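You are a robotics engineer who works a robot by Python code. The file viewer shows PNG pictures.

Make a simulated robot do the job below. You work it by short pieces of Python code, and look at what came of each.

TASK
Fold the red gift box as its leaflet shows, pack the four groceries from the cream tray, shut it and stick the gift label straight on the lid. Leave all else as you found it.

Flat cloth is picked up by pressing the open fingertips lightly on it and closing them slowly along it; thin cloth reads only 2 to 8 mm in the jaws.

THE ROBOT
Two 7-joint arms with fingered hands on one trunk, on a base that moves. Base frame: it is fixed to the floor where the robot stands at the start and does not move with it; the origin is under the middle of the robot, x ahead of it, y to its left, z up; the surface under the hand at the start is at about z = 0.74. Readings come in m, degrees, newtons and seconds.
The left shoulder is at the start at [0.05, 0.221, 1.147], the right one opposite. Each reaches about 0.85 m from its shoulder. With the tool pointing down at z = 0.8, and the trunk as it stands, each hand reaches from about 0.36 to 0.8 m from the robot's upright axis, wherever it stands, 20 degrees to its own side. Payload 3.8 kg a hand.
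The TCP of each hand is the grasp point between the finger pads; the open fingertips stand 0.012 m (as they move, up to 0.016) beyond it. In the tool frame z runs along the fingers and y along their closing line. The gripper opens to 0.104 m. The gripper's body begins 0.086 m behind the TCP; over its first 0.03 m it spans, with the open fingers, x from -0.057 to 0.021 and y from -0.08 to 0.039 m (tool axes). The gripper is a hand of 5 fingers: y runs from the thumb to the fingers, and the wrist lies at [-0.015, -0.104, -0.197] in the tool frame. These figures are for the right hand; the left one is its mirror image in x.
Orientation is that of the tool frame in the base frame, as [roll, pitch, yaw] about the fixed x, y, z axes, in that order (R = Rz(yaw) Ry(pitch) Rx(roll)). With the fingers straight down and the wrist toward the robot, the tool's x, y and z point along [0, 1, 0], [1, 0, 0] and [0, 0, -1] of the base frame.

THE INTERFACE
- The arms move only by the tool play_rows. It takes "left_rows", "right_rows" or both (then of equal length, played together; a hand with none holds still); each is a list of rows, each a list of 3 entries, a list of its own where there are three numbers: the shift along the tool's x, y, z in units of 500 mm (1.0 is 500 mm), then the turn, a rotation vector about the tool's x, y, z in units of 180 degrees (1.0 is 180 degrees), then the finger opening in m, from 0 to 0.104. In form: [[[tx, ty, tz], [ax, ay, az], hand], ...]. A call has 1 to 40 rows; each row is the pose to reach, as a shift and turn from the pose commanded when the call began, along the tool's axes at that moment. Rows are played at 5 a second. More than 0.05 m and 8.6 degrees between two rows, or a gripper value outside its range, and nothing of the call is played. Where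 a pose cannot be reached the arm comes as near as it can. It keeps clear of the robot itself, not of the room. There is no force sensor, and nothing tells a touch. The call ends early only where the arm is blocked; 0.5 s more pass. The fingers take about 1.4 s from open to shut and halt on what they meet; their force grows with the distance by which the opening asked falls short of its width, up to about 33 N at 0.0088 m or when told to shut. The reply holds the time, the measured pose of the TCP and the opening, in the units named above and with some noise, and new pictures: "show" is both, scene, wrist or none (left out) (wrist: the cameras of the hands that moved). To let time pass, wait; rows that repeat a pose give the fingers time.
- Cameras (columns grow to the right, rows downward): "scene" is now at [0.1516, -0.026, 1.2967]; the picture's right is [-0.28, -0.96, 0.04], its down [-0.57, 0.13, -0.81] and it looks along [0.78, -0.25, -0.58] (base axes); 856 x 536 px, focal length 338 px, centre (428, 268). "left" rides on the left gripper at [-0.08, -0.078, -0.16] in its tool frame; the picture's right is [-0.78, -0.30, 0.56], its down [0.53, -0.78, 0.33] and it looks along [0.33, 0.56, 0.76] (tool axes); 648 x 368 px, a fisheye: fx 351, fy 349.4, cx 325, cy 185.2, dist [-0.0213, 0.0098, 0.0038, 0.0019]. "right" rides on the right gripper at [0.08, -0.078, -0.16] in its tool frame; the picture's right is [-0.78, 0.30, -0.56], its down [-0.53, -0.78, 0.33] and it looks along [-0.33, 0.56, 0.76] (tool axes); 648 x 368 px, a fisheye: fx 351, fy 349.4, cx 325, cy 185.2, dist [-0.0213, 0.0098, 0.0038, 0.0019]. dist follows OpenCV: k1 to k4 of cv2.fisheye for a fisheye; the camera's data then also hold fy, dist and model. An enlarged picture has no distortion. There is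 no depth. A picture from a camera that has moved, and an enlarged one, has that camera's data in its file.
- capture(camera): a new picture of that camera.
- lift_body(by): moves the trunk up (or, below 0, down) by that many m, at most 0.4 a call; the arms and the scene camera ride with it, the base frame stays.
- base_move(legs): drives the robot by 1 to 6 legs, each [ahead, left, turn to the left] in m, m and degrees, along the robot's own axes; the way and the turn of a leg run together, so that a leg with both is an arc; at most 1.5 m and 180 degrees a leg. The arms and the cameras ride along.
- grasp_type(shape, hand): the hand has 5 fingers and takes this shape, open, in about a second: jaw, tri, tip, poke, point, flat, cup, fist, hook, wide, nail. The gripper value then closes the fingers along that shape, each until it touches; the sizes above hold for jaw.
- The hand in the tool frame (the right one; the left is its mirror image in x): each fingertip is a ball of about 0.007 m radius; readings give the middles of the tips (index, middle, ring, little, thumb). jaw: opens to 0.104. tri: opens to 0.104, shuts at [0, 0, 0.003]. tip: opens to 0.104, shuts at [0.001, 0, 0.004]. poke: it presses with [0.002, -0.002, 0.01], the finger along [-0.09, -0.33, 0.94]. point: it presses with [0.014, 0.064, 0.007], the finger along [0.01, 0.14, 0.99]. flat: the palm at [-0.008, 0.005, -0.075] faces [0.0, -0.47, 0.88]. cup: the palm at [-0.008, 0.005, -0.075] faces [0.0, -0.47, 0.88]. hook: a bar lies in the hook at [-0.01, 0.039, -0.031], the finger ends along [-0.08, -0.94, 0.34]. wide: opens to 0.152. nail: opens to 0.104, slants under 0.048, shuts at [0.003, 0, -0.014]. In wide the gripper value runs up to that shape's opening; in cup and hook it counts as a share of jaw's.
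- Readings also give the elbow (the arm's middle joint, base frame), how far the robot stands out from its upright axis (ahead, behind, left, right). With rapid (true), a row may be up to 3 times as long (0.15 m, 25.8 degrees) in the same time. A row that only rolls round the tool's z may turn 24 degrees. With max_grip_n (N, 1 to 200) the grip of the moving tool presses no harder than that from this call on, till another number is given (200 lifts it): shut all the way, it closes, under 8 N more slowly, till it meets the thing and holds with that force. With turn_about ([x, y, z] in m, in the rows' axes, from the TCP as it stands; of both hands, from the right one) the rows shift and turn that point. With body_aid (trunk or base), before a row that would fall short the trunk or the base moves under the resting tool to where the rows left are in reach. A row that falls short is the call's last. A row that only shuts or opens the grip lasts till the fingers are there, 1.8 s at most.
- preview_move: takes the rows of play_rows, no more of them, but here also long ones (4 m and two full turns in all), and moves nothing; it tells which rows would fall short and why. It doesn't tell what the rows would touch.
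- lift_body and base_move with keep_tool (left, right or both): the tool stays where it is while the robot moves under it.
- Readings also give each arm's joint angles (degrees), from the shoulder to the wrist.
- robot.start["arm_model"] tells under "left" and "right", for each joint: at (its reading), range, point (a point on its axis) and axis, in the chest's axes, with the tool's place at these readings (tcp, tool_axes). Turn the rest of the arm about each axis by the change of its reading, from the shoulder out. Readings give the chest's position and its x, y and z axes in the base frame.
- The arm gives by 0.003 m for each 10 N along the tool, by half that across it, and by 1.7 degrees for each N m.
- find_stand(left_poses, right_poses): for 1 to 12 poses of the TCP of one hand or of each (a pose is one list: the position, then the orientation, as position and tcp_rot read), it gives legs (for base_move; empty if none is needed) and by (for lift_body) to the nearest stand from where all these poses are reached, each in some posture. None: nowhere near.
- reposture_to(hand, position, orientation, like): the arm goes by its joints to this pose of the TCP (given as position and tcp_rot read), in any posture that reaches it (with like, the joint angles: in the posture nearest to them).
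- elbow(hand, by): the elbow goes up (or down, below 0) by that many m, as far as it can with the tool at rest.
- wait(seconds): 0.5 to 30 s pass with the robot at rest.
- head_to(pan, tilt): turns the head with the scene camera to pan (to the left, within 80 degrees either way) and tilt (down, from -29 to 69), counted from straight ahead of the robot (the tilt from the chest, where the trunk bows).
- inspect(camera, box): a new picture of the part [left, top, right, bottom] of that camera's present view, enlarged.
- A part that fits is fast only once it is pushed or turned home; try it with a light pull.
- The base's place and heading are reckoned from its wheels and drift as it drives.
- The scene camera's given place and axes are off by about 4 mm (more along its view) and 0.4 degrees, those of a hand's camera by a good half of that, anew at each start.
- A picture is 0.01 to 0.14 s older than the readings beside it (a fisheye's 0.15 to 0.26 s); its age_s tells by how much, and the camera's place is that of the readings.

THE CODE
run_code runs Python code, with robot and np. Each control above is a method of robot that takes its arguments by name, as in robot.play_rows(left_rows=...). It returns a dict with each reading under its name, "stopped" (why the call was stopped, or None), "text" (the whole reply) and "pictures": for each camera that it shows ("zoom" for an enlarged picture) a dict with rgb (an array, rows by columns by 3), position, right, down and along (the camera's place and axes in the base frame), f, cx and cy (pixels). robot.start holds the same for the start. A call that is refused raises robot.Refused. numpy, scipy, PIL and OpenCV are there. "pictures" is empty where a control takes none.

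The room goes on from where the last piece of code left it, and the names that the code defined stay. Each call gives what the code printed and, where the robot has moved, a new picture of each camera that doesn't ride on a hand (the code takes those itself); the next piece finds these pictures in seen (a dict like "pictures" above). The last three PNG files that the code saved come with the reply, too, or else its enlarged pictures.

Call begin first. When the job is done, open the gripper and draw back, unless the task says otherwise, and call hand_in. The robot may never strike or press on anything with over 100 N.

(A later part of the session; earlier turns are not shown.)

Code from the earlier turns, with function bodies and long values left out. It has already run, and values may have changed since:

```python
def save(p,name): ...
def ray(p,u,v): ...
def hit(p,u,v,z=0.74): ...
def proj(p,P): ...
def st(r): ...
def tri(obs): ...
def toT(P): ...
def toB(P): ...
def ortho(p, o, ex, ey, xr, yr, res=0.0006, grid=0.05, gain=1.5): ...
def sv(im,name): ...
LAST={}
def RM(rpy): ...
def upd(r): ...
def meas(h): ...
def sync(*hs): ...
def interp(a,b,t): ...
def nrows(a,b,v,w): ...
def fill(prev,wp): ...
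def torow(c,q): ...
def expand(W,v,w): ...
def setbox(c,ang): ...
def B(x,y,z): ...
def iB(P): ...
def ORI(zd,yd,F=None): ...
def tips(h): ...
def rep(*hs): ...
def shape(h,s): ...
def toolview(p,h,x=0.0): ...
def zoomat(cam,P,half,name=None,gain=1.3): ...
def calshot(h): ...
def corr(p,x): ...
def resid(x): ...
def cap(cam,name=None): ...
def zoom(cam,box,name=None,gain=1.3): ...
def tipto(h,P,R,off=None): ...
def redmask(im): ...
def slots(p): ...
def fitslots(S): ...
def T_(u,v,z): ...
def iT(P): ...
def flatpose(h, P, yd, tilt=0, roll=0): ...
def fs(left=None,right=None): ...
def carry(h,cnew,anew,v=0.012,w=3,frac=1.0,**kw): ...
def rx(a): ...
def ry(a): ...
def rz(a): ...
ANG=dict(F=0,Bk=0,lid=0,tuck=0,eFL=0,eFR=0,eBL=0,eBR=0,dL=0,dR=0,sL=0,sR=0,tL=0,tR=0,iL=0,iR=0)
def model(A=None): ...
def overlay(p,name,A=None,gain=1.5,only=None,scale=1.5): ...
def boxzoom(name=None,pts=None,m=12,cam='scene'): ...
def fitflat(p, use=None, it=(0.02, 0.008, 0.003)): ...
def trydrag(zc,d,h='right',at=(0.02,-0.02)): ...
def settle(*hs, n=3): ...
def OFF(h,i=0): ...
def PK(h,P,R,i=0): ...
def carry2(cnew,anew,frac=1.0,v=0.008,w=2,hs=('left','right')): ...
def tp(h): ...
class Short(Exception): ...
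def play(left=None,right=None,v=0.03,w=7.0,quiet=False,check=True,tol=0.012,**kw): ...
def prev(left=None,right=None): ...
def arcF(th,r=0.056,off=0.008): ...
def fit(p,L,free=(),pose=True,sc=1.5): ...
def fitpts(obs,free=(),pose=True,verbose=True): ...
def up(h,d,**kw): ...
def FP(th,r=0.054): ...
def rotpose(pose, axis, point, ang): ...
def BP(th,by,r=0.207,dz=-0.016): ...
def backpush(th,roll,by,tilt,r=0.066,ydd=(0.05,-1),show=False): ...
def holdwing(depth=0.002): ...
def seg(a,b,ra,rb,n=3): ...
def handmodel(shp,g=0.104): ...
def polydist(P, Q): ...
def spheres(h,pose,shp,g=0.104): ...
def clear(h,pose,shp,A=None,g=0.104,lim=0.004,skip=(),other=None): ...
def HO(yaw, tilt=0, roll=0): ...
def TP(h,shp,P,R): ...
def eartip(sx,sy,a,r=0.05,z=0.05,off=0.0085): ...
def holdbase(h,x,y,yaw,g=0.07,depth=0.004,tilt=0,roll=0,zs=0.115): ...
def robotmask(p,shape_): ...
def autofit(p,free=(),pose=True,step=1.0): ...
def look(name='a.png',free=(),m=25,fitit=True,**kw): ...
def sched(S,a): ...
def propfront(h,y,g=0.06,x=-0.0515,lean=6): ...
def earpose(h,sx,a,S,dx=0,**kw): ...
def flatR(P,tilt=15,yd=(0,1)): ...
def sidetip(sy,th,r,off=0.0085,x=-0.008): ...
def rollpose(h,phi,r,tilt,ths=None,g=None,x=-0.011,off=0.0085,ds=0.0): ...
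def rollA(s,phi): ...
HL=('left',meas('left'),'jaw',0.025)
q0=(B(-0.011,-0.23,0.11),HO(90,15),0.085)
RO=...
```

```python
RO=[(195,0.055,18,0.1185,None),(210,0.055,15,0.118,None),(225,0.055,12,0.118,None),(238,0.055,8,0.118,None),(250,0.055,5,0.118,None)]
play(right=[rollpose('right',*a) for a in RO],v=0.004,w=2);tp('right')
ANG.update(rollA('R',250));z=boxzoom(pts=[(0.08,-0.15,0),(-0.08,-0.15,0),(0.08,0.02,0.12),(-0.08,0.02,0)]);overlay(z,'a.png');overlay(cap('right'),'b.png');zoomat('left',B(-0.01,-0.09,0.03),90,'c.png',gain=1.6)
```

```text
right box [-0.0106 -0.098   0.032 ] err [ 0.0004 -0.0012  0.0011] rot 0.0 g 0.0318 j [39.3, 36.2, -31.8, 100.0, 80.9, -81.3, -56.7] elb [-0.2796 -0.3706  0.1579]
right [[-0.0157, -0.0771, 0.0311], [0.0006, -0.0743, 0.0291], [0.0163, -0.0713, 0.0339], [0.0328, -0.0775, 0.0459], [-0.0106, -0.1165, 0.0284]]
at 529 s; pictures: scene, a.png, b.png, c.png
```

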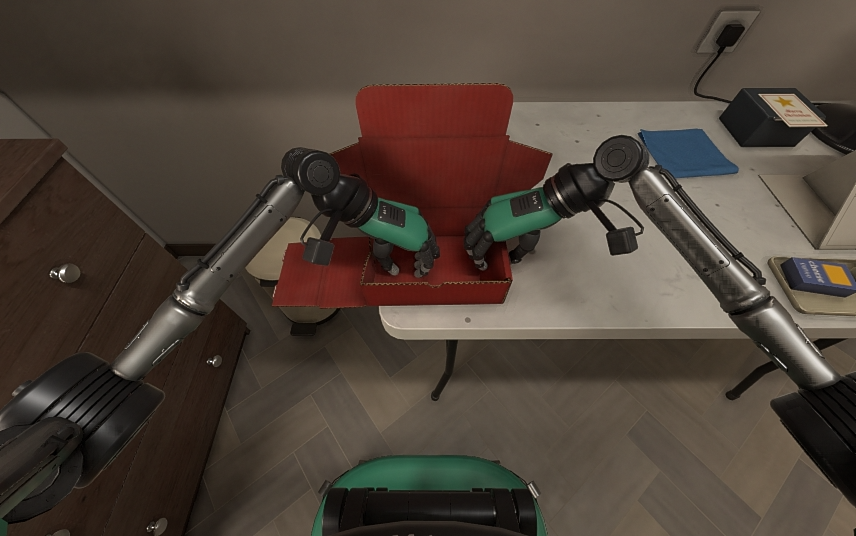

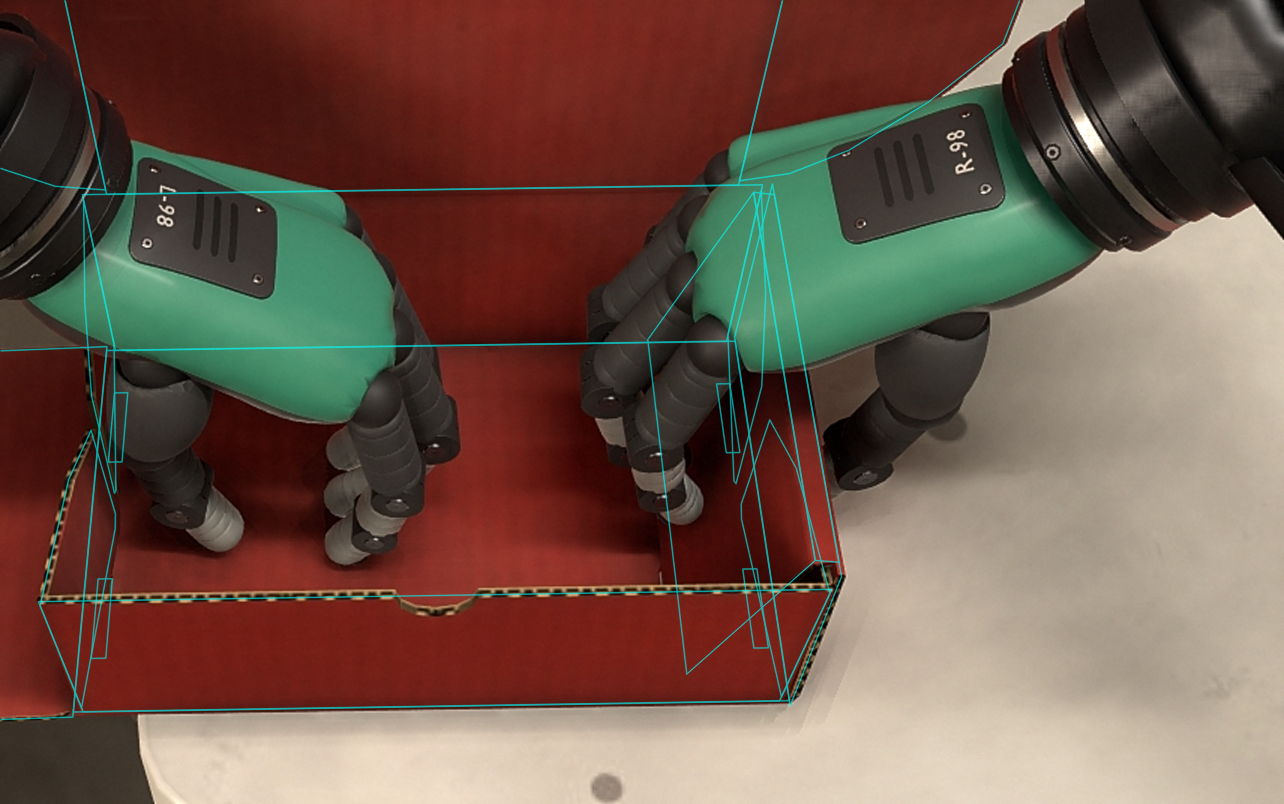

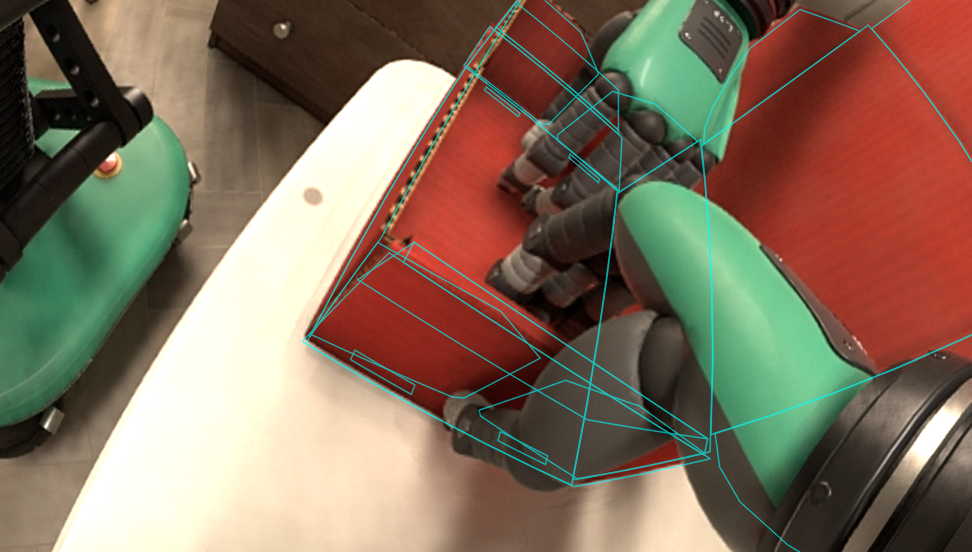

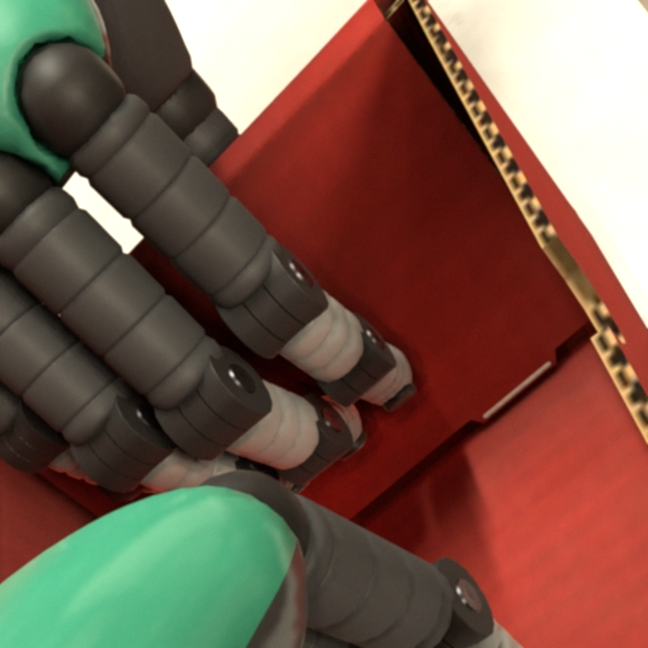

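```python
play(right=[rollpose('right',257,0.055,3,0.118),rollpose('right',263,0.055,2,0.1175),rollpose('right',268,0.055,1,0.117)],v=0.002,w=1);tp('right')
play(right=[(B(-0.011,-0.1052,0.026),HO(90,0),0.008),(None,None,0.0),(None,None,0.0)],v=0.002,w=1);upd(robot.wait(seconds=1));tp('right');print(LAST['right_grip_width'])
ANG.update(rollA('R',270));z=boxzoom(pts=[(0.08,-0.15,0),(-0.08,-0.15,0),(0.08,0.02,0.12),(-0.08,0.02,0)]);overlay(z,'a.png');zoomat('left',B(-0.02,-0.1,0.02),70,'c.png',gain=1.8)
```

```text
right box [-0.0107 -0.0999  0.0313] err [0.0003 0.0044 0.0057] rot 0.9 g 0.0225 j [40.6, 36.5, -33.4, 100.7, 78.4, -82.2, -55.1] elb [-0.2757 -0.371   0.1601]
right [[-0.0168, -0.0817, 0.028], [0.0006, -0.0811, 0.0287], [0.0163, -0.0809, 0.0328], [0.0329, -0.0838, 0.044], [-0.0112, -0.1144, 0.0282]]
right box [-0.0103 -0.1036  0.0304] err [0.0007 0.0016 0.0044] rot 0.8 g 0.0208 j [41.1, 36.5, -33.8, 100.6, 77.8, -82.8, -54.7] elb [-0.2777 -0.3698  0.1645]
right [[-0.0141, -0.0952, 0.0274], [-0.001, -0.0948, 0.0288], [0.0149, -0.0932, 0.0316], [0.0304, -0.0937, 0.0419], [-0.0115, -0.1138, 0.0297]]
0.0145
at 533 s; pictures: scene, a.png, c.png
```

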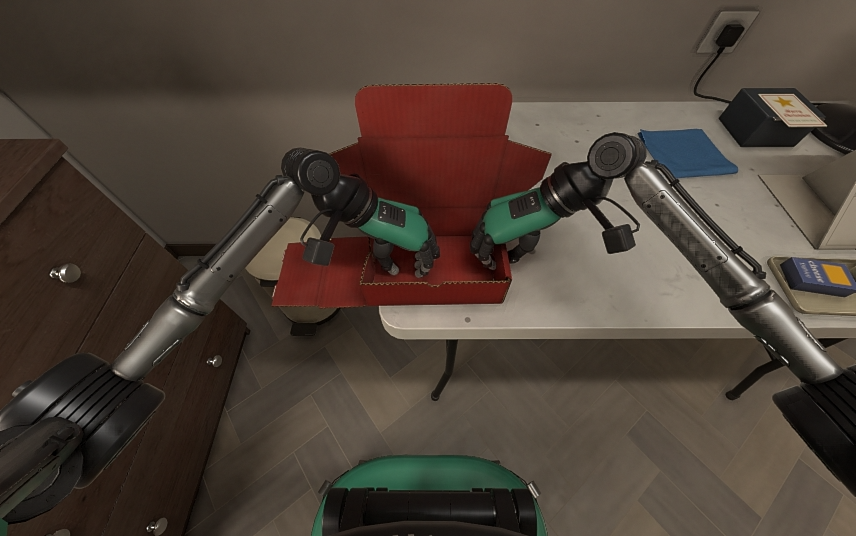

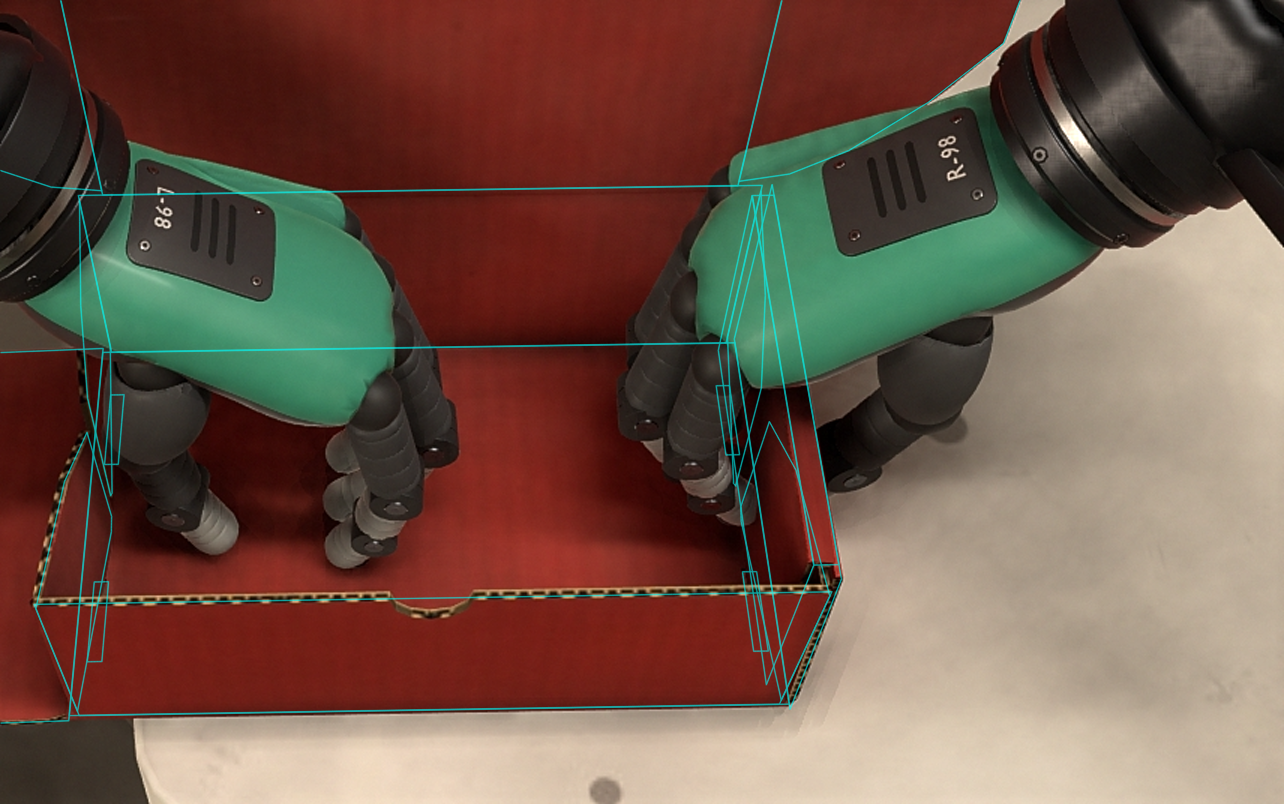

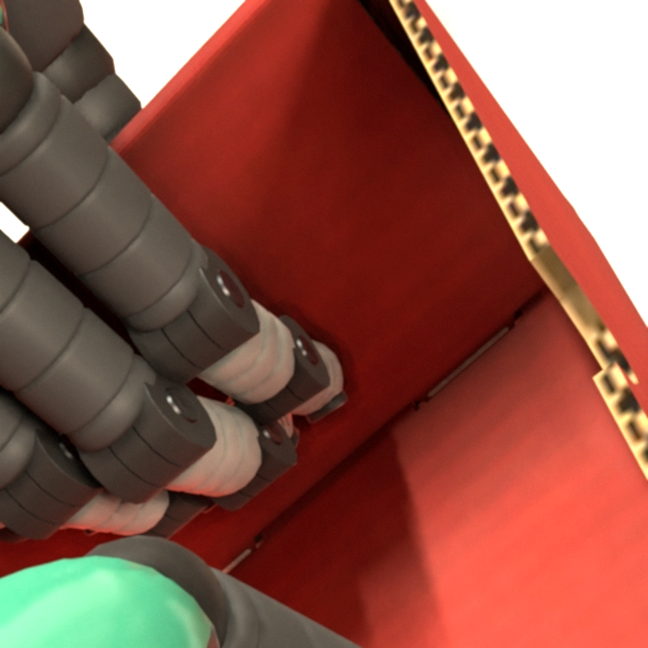

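```python
play(right=[(None,None,0.04)],quiet=True);upd(robot.wait(seconds=1))
play(right=[(B(-0.011,-0.107,0.11),HO(90,0)),(B(-0.02,-0.2,0.13),HO(90,0))],v=0.012,quiet=True)
z=boxzoom(pts=[(0.08,-0.15,0),(-0.08,-0.15,0),(0.08,0.02,0.12),(-0.08,0.02,0)]);overlay(z,'a.png');zoomat('left',B(-0.0,-0.1,0.02),80,'c.png',gain=1.5)
```

```text
at 539 s; pictures: scene, a.png, c.png
```

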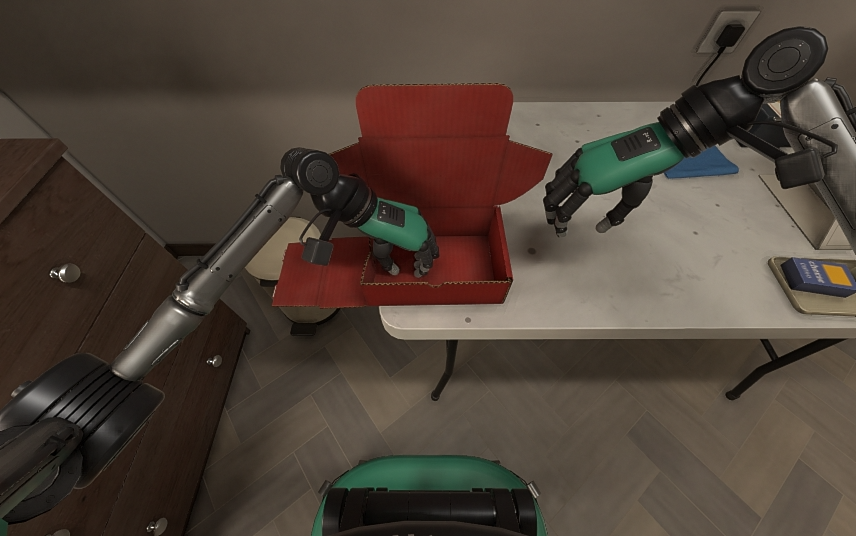

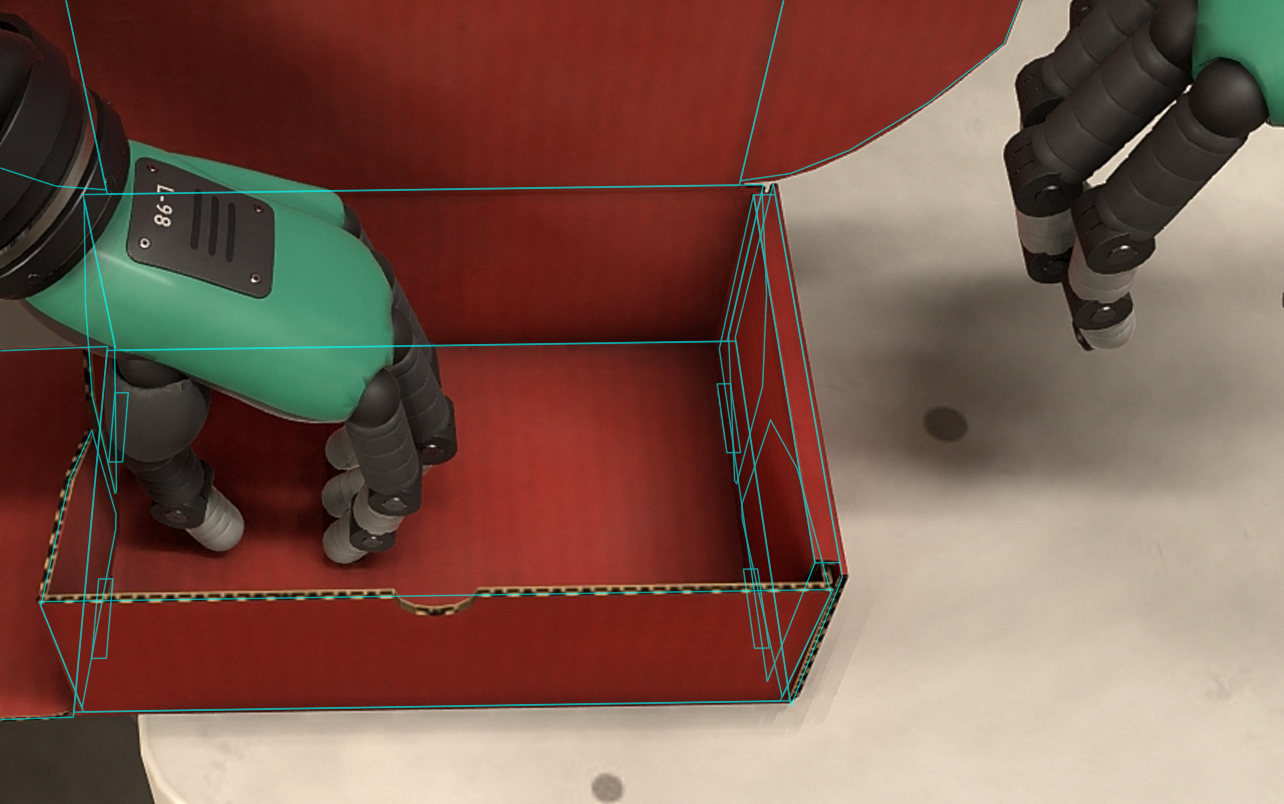

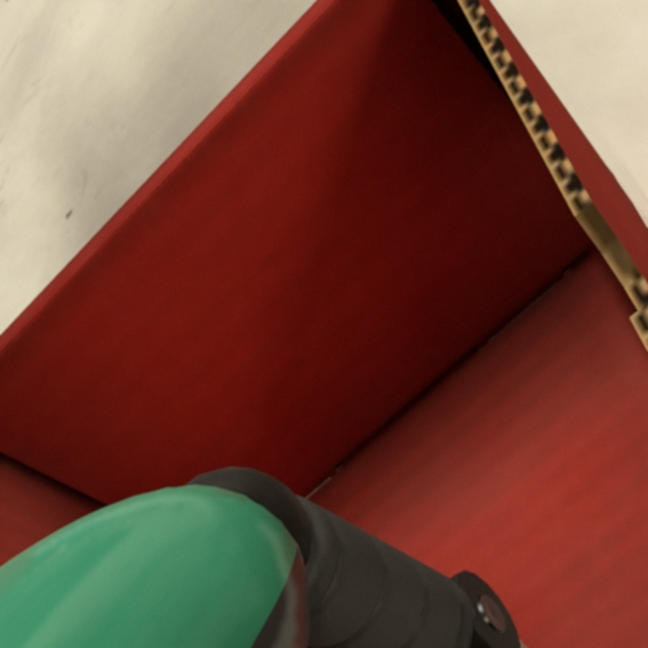

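```python
ANG.update(sR=89.5,tR=90,iR=90)
up('left',0.024,v=0.006,tol=0.02)
play(left=[(B(-0.012,0.048,0.12),HO(-90)),(B(-0.02,0.3,0.12),HO(-90))],quiet=True);shape('left','flat')
holdbase('right',-0.012,-0.047,90,g=0.025)
z=look(free=['sL','lid'])
def flatL(P,tilt=15,yd=(0,-1)): return flatpose('left',P,yd,tilt)
W=[flatL((-0.008,0.295,0.06)),flatL((-0.008,0.295,-0.035)),flatL((-0.008,0.23,-0.035))]+[flatL(sidetip(1,th,r)) for th,r in[(0,0.12),(12,0.115),(20,0.11),(28,0.1),(36,0.085),(45,0.07),(53,0.066),(60,0.066),(70,0.066)]]
print(prev(left=W),iT(W[0][0]+W[0][1]@np.array([0.015,-0.104,-0.197])))
```

```text
right box [-0.0116 -0.0472  0.0153] err [ 0.0004 -0.0002  0.0113] rot 0.4 g 0.0245 j [43.8, 30.9, -41.0, 98.8, 72.7, -79.1, -49.9] elb [-0.2593 -0.3434  0.155 ]
shift [0.0003 0.0003] dyaw 0.1 box [ 0.1124 -0.0824] yaw 1.1 {'sL': -2.6, 'lid': 3.4}
every row is in reach [0.1001 0.4615 0.1768]
at 550 s; pictures: scene, a.png
```

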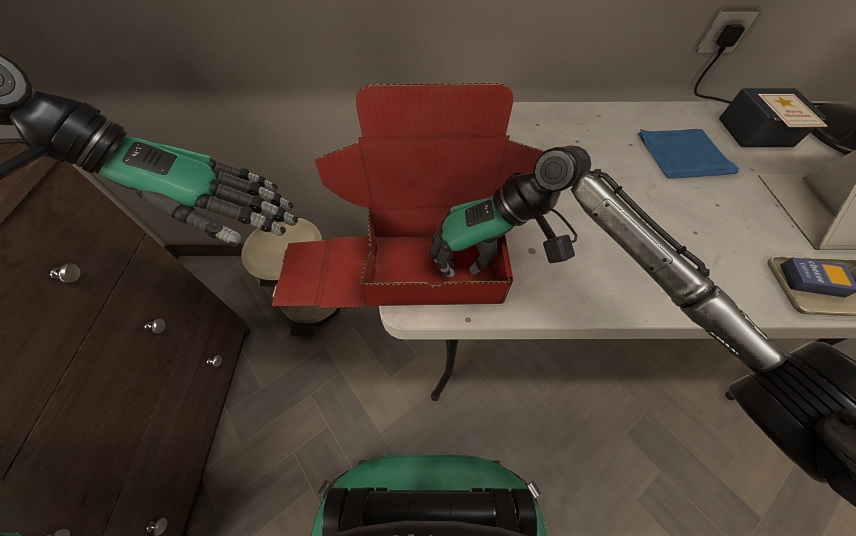

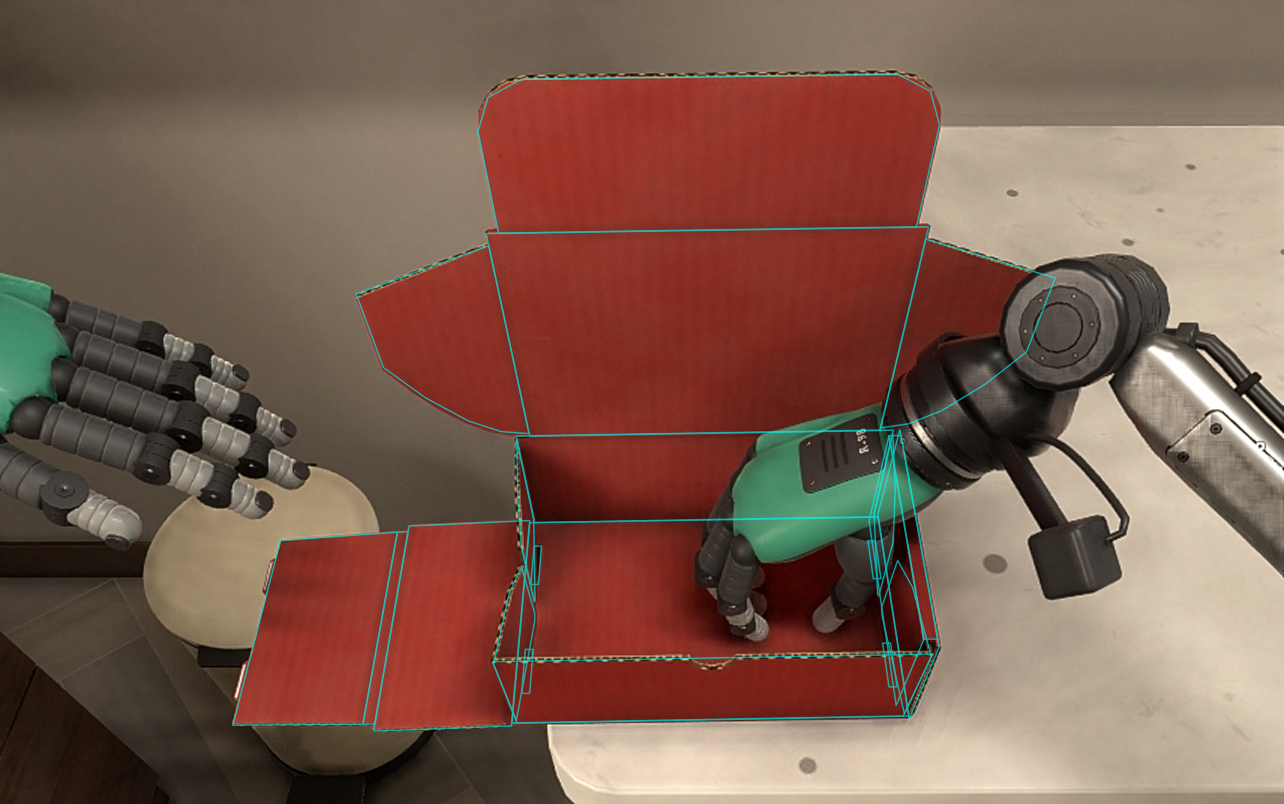

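```python
W[0]=flatL((-0.008,0.285,0.06));W[1]=flatL((-0.008,0.285,-0.035))
play(left=W[:3],v=0.02);play(left=W[3:],v=0.01)
ANG.update(sL=70);z=look(free=['sL','iL','lid'])
```

```text
left box [-0.0174  0.3271 -0.0786] err [-0.0001 -0.0005  0.0029] rot 0.1 g 0.096 j [25.2, 40.3, -8.0, 68.3, 92.8, -90.8, -100.0] elb [-0.318   0.4219  0.149 ]
left box [-0.0167  0.2344  0.0159] err [ 0.0006 -0.0022  0.0019] rot 0.0 g 0.096 j [23.3, 41.1, -8.6, 93.3, 93.3, -87.7, -76.6] elb [-0.3307  0.421   0.1474]
shift [ 0.0001 -0.0005] dyaw 0.1 box [ 0.1125 -0.0829] yaw 1.1 {'sL': 69.1, 'iL': -2.8, 'lid': 3.5}
at 558 s; pictures: scene, a.png
```

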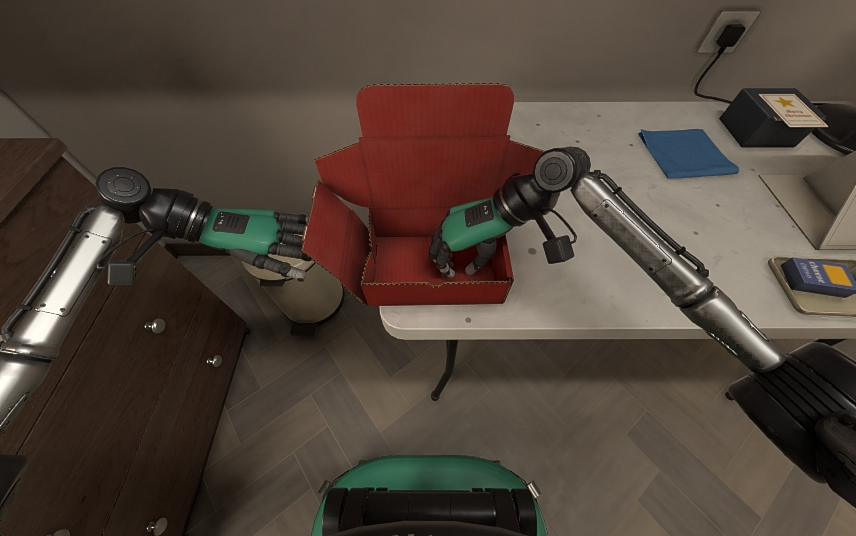

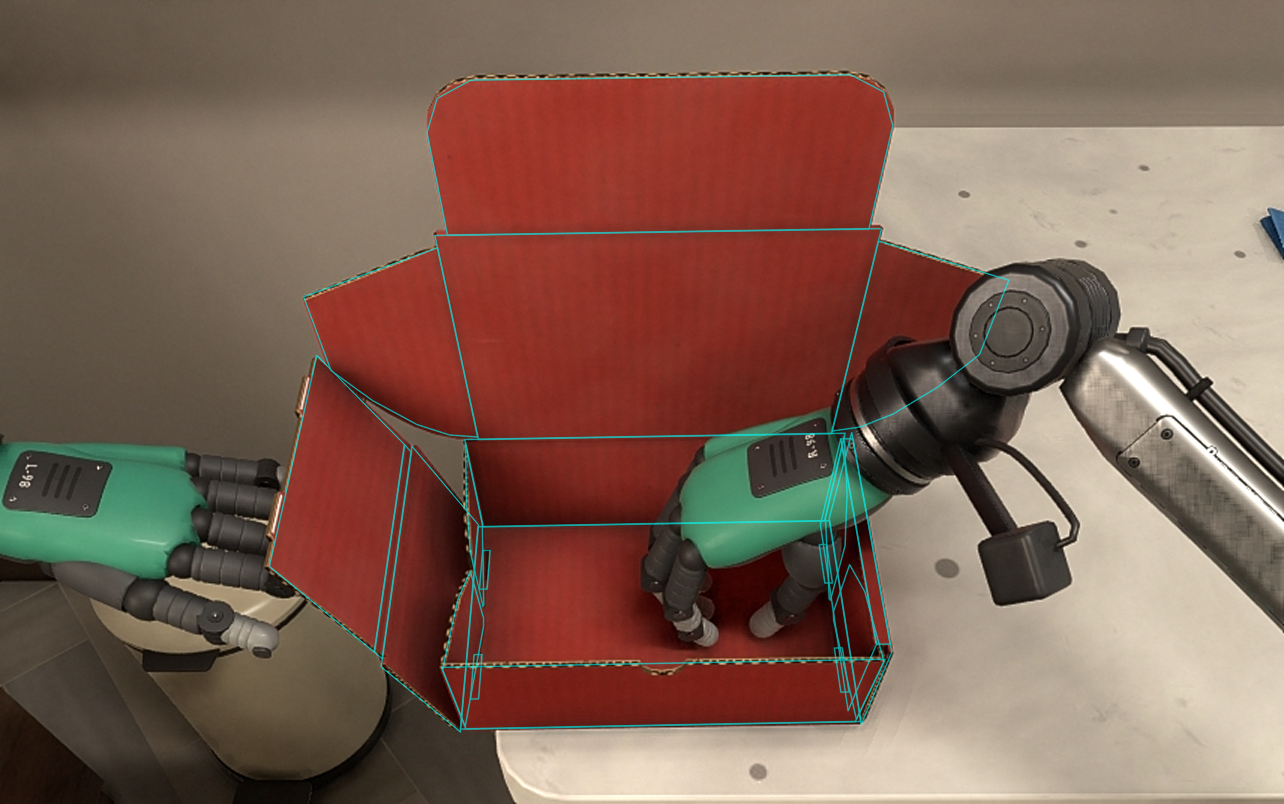

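```python
play(left=[flatL(sidetip(1,th,0.066)) for th in(74,78,82,86,90)],v=0.004)
ANG.update(sL=89,iL=0);z=look(free=['sL','iL','lid']);overlay(cap('left'),'b.png')
```

```text
left box [-0.015   0.2155  0.0207] err [ 0.0023  0.0009 -0.0002] rot 0.3 g 0.096 j [24.2, 39.8, -10.0, 95.3, 92.1, -86.7, -73.8] elb [-0.3198  0.4183  0.1474]
shift [ 0.001  -0.0098] dyaw -0.8 box [ 0.1137 -0.0926] yaw 0.3 {'sL': 79.1, 'iL': -26.4, 'lid': 3.3}
at 560 s; pictures: scene, a.png, b.png
```

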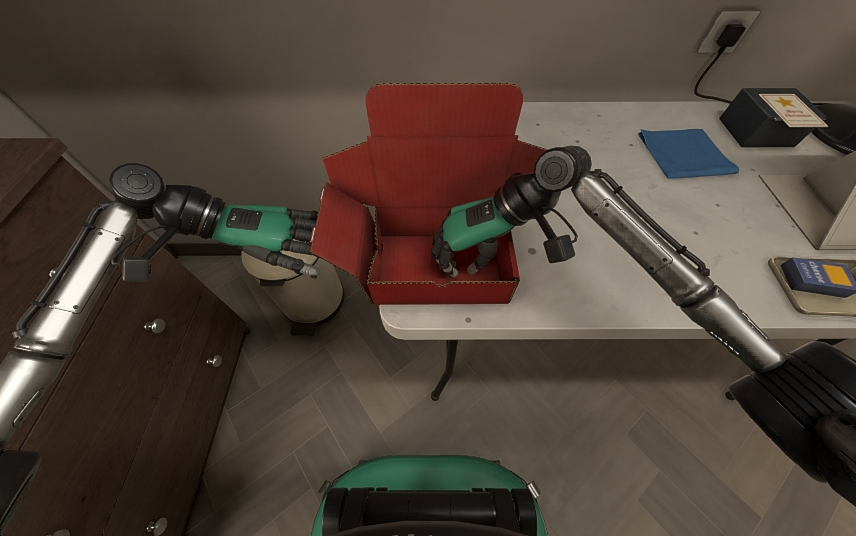

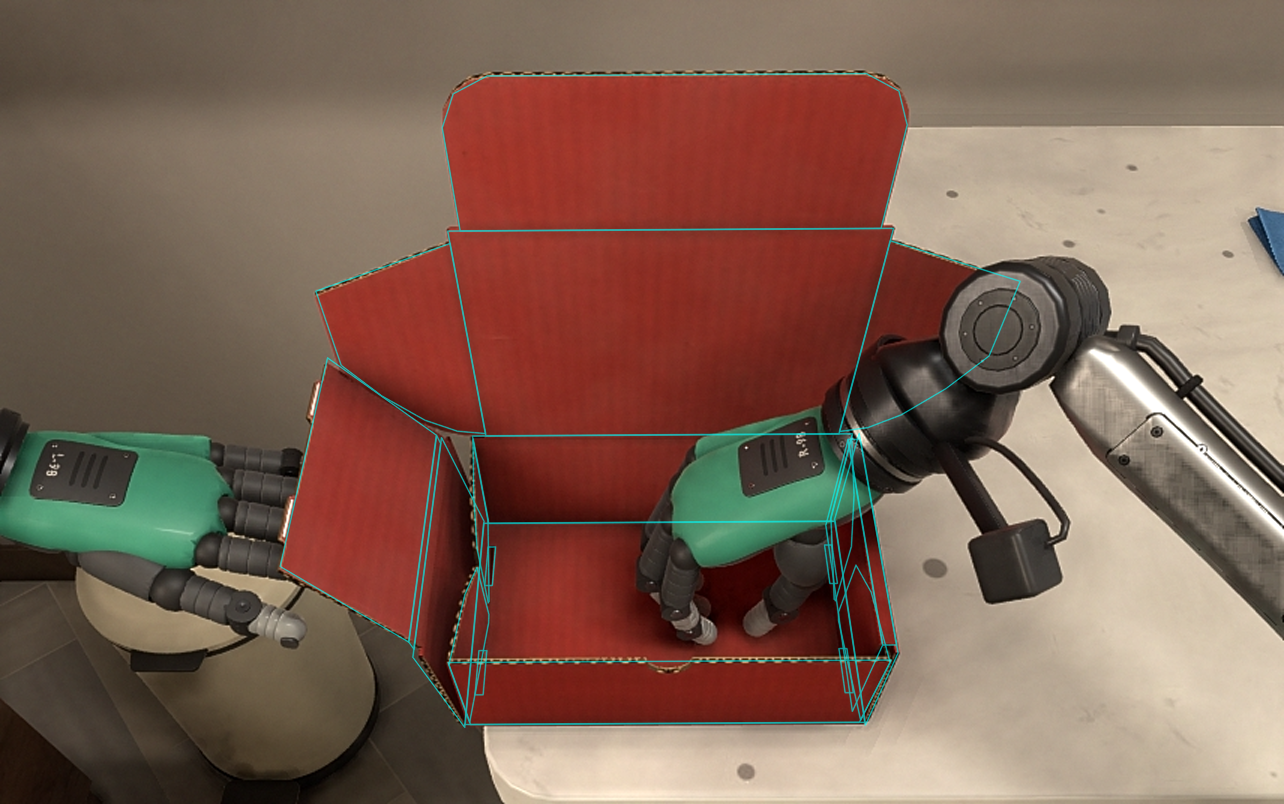

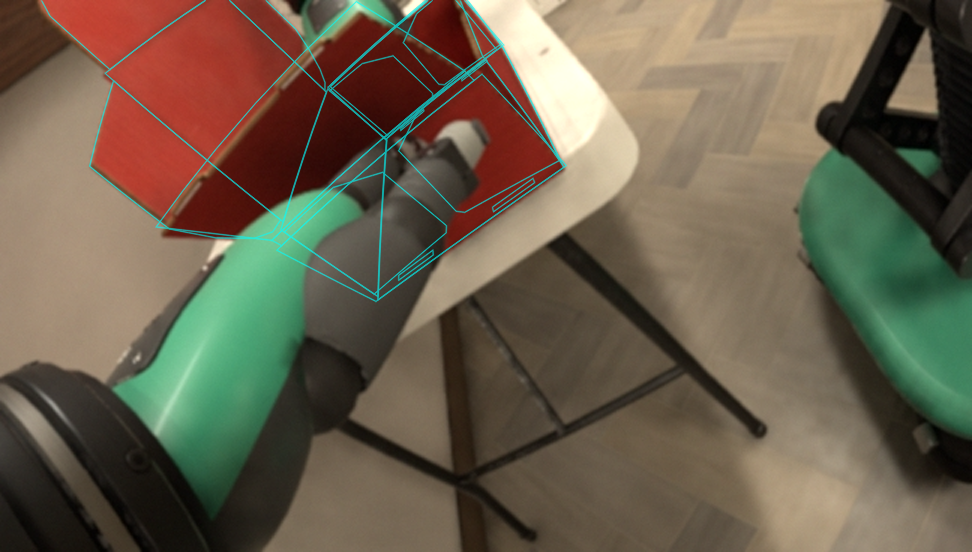

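```python
play(left=[flatL(sidetip(1,th,0.066)) for th in(70,55,40)]+[flatL((-0.008,0.25,0.03))],v=0.012,quiet=True)
ANG.update(sL=52,iL=-10);z=look(free=['sL','iL','lid','dL'],step=2)
ydd=(0.5,-1)
W=[flatL((-0.008,0.27,0.12)),flatL((-0.008,0.25,0.19)),flatpose('left',(0.01,0.04,0.19),ydd,10),flatpose('left',(0.085,0.03,0.18),ydd,10)]
HR=('right',meas('right'),'jaw',0.025)
for q in W: print(clear('left',q,'flat',other=HR))
print(prev(left=W))
```

```text
shift [-0.0001  0.0004] dyaw 0.1 box [ 0.1136 -0.0922] yaw 0.4 {'sL': 50.9, 'iL': -7.4, 'lid': 3.2, 'dL': 6.5}
[]
[]
[]
['idx-lid -3', 'mid-lid -8', 'ring-lid 1', 'mid-tuck -7', 'ring-tuck -0']
every row is in reach
at 564 s; pictures: scene, a.png
```

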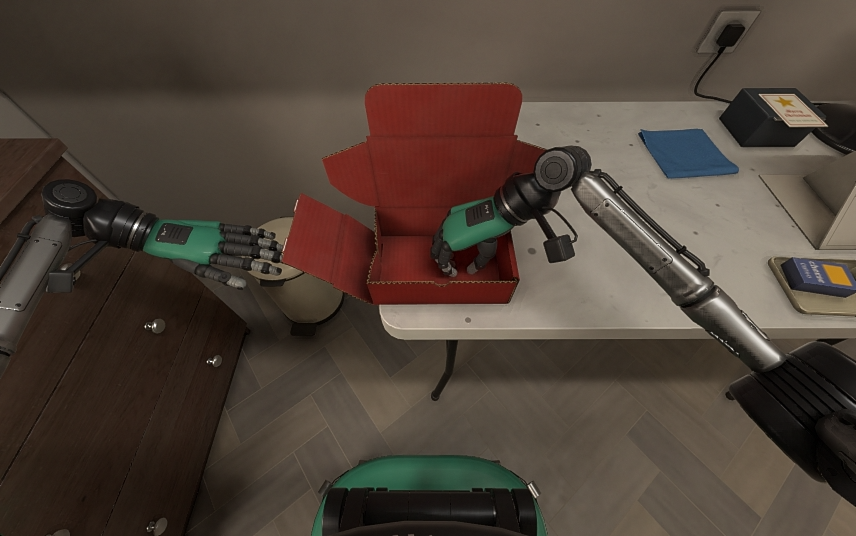

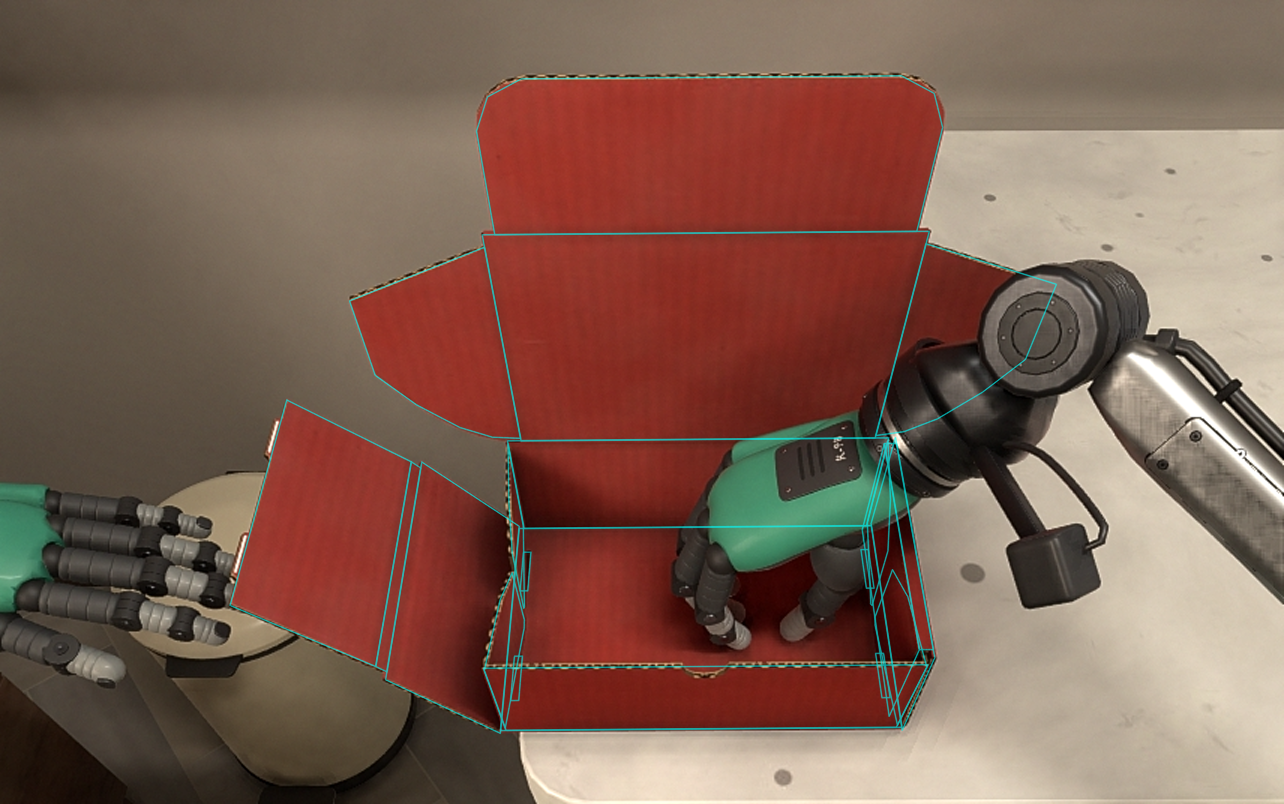

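```python
W=[flatL((-0.008,0.27,0.12)),flatL((-0.008,0.25,0.175)),flatpose('left',(0.01,0.1,0.16),ydd,10)]
for q in W: print(clear('left',q,'flat',other=HR))
play(left=W,quiet=True)
play(left=[flatpose('left',(0.075,0.1,0.15),ydd,10)],v=0.01);tp('left');upd(robot.wait(seconds=3))
za=boxzoom(m=30);overlay(za,'b.png')
play(left=[flatpose('left',(0.0,0.1,0.165),ydd,10),flatL((-0.008,0.26,0.175))],quiet=True)
ANG.update(lid=-3,dL=-3);z=look(free=['Bk','lid','dL'],step=1.5)
```

```text
[]
[]
[]
left box [0.0215 0.1849 0.1146] err [ 0.0001 -0.0015  0.0025] rot 0.3 g 0.096 j [31.4, 43.2, -13.7, 111.8, 77.3, -75.7, -33.0] elb [-0.3056  0.4347  0.1648]
left [[0.0522, 0.0987, 0.1555], [0.0769, 0.0997, 0.1518], [0.0916, 0.117, 0.1541], [0.0991, 0.1499, 0.1616], [0.0068, 0.1243, 0.171]]
shift [0.0003 0.0002] dyaw -0.1 box [ 0.1139 -0.0921] yaw 0.4 {'Bk': 84.8, 'lid': -2.5, 'dL': -2.4}
at 574 s; pictures: scene, b.png, a.png
```

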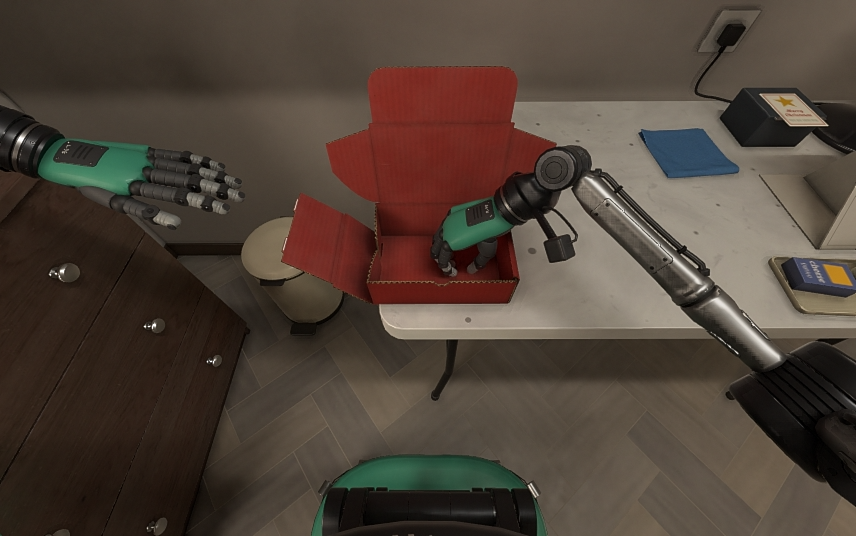

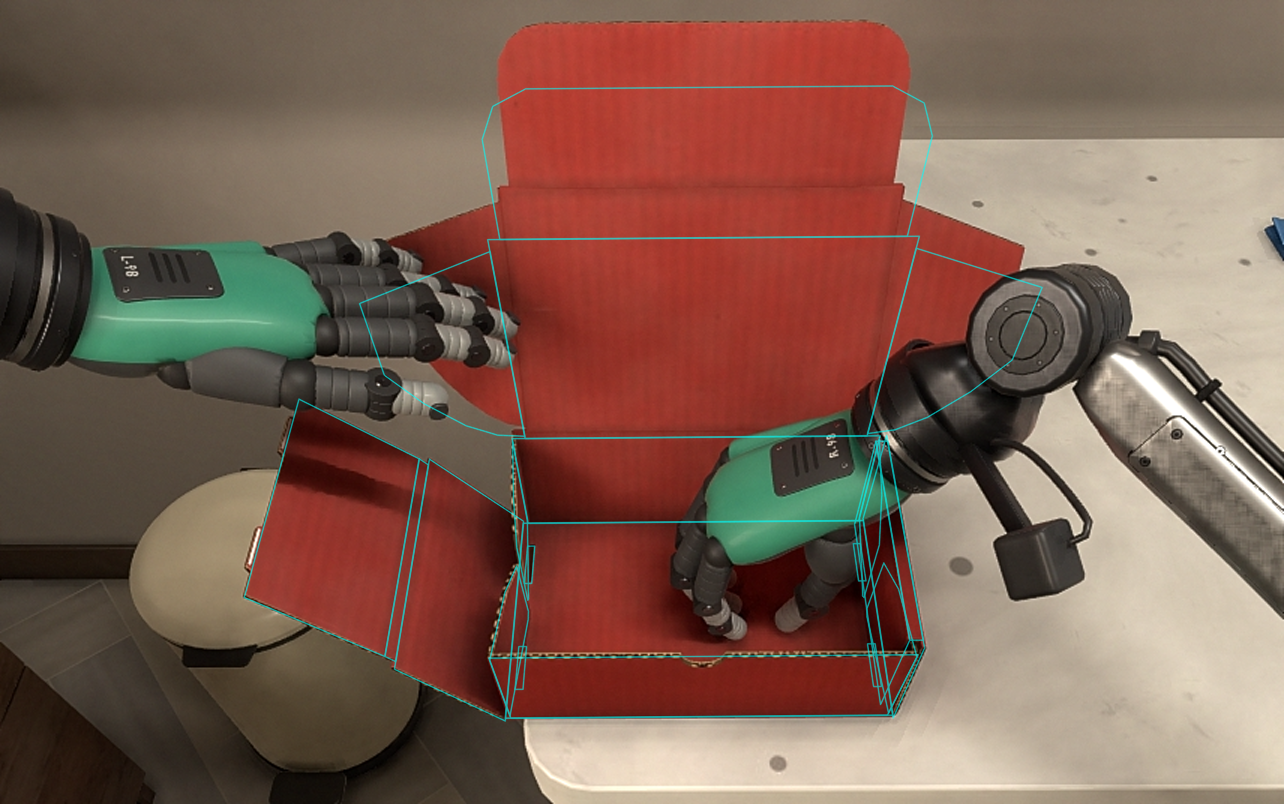

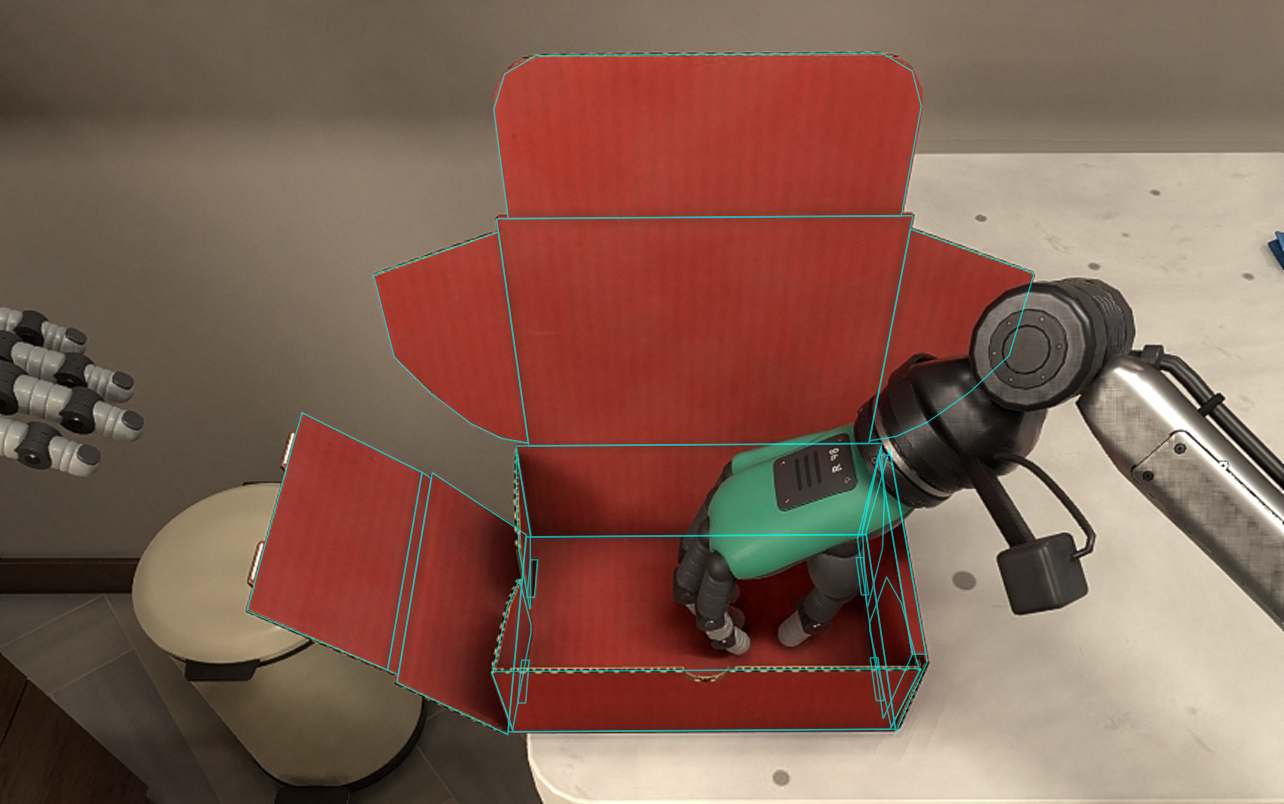

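```python
play(left=[flatL((-0.008,0.27,0.11)),flatL((-0.008,0.25,0.04)),flatL(sidetip(1,40,0.07))],quiet=True)
play(left=[flatL(sidetip(1,th,0.066)) for th in(50,60,70,76,82,86,90)],v=0.005)
ANG.update(sL=89,iL=-6);z=look(free=['sL','iL','lid'])
```

```text
left box [-0.0165  0.2134  0.0222] err [ 0.0008 -0.0012  0.0013] rot 0.2 g 0.096 j [25.8, 39.3, -12.0, 94.9, 91.9, -86.5, -73.7] elb [-0.322   0.423   0.1469]
shift [ 0.0003 -0.0001] dyaw -0.0 box [ 0.1142 -0.0922] yaw 0.3 {'sL': 90.3, 'iL': -5.0, 'lid': -2.3}
at 580 s; pictures: scene, a.png
```

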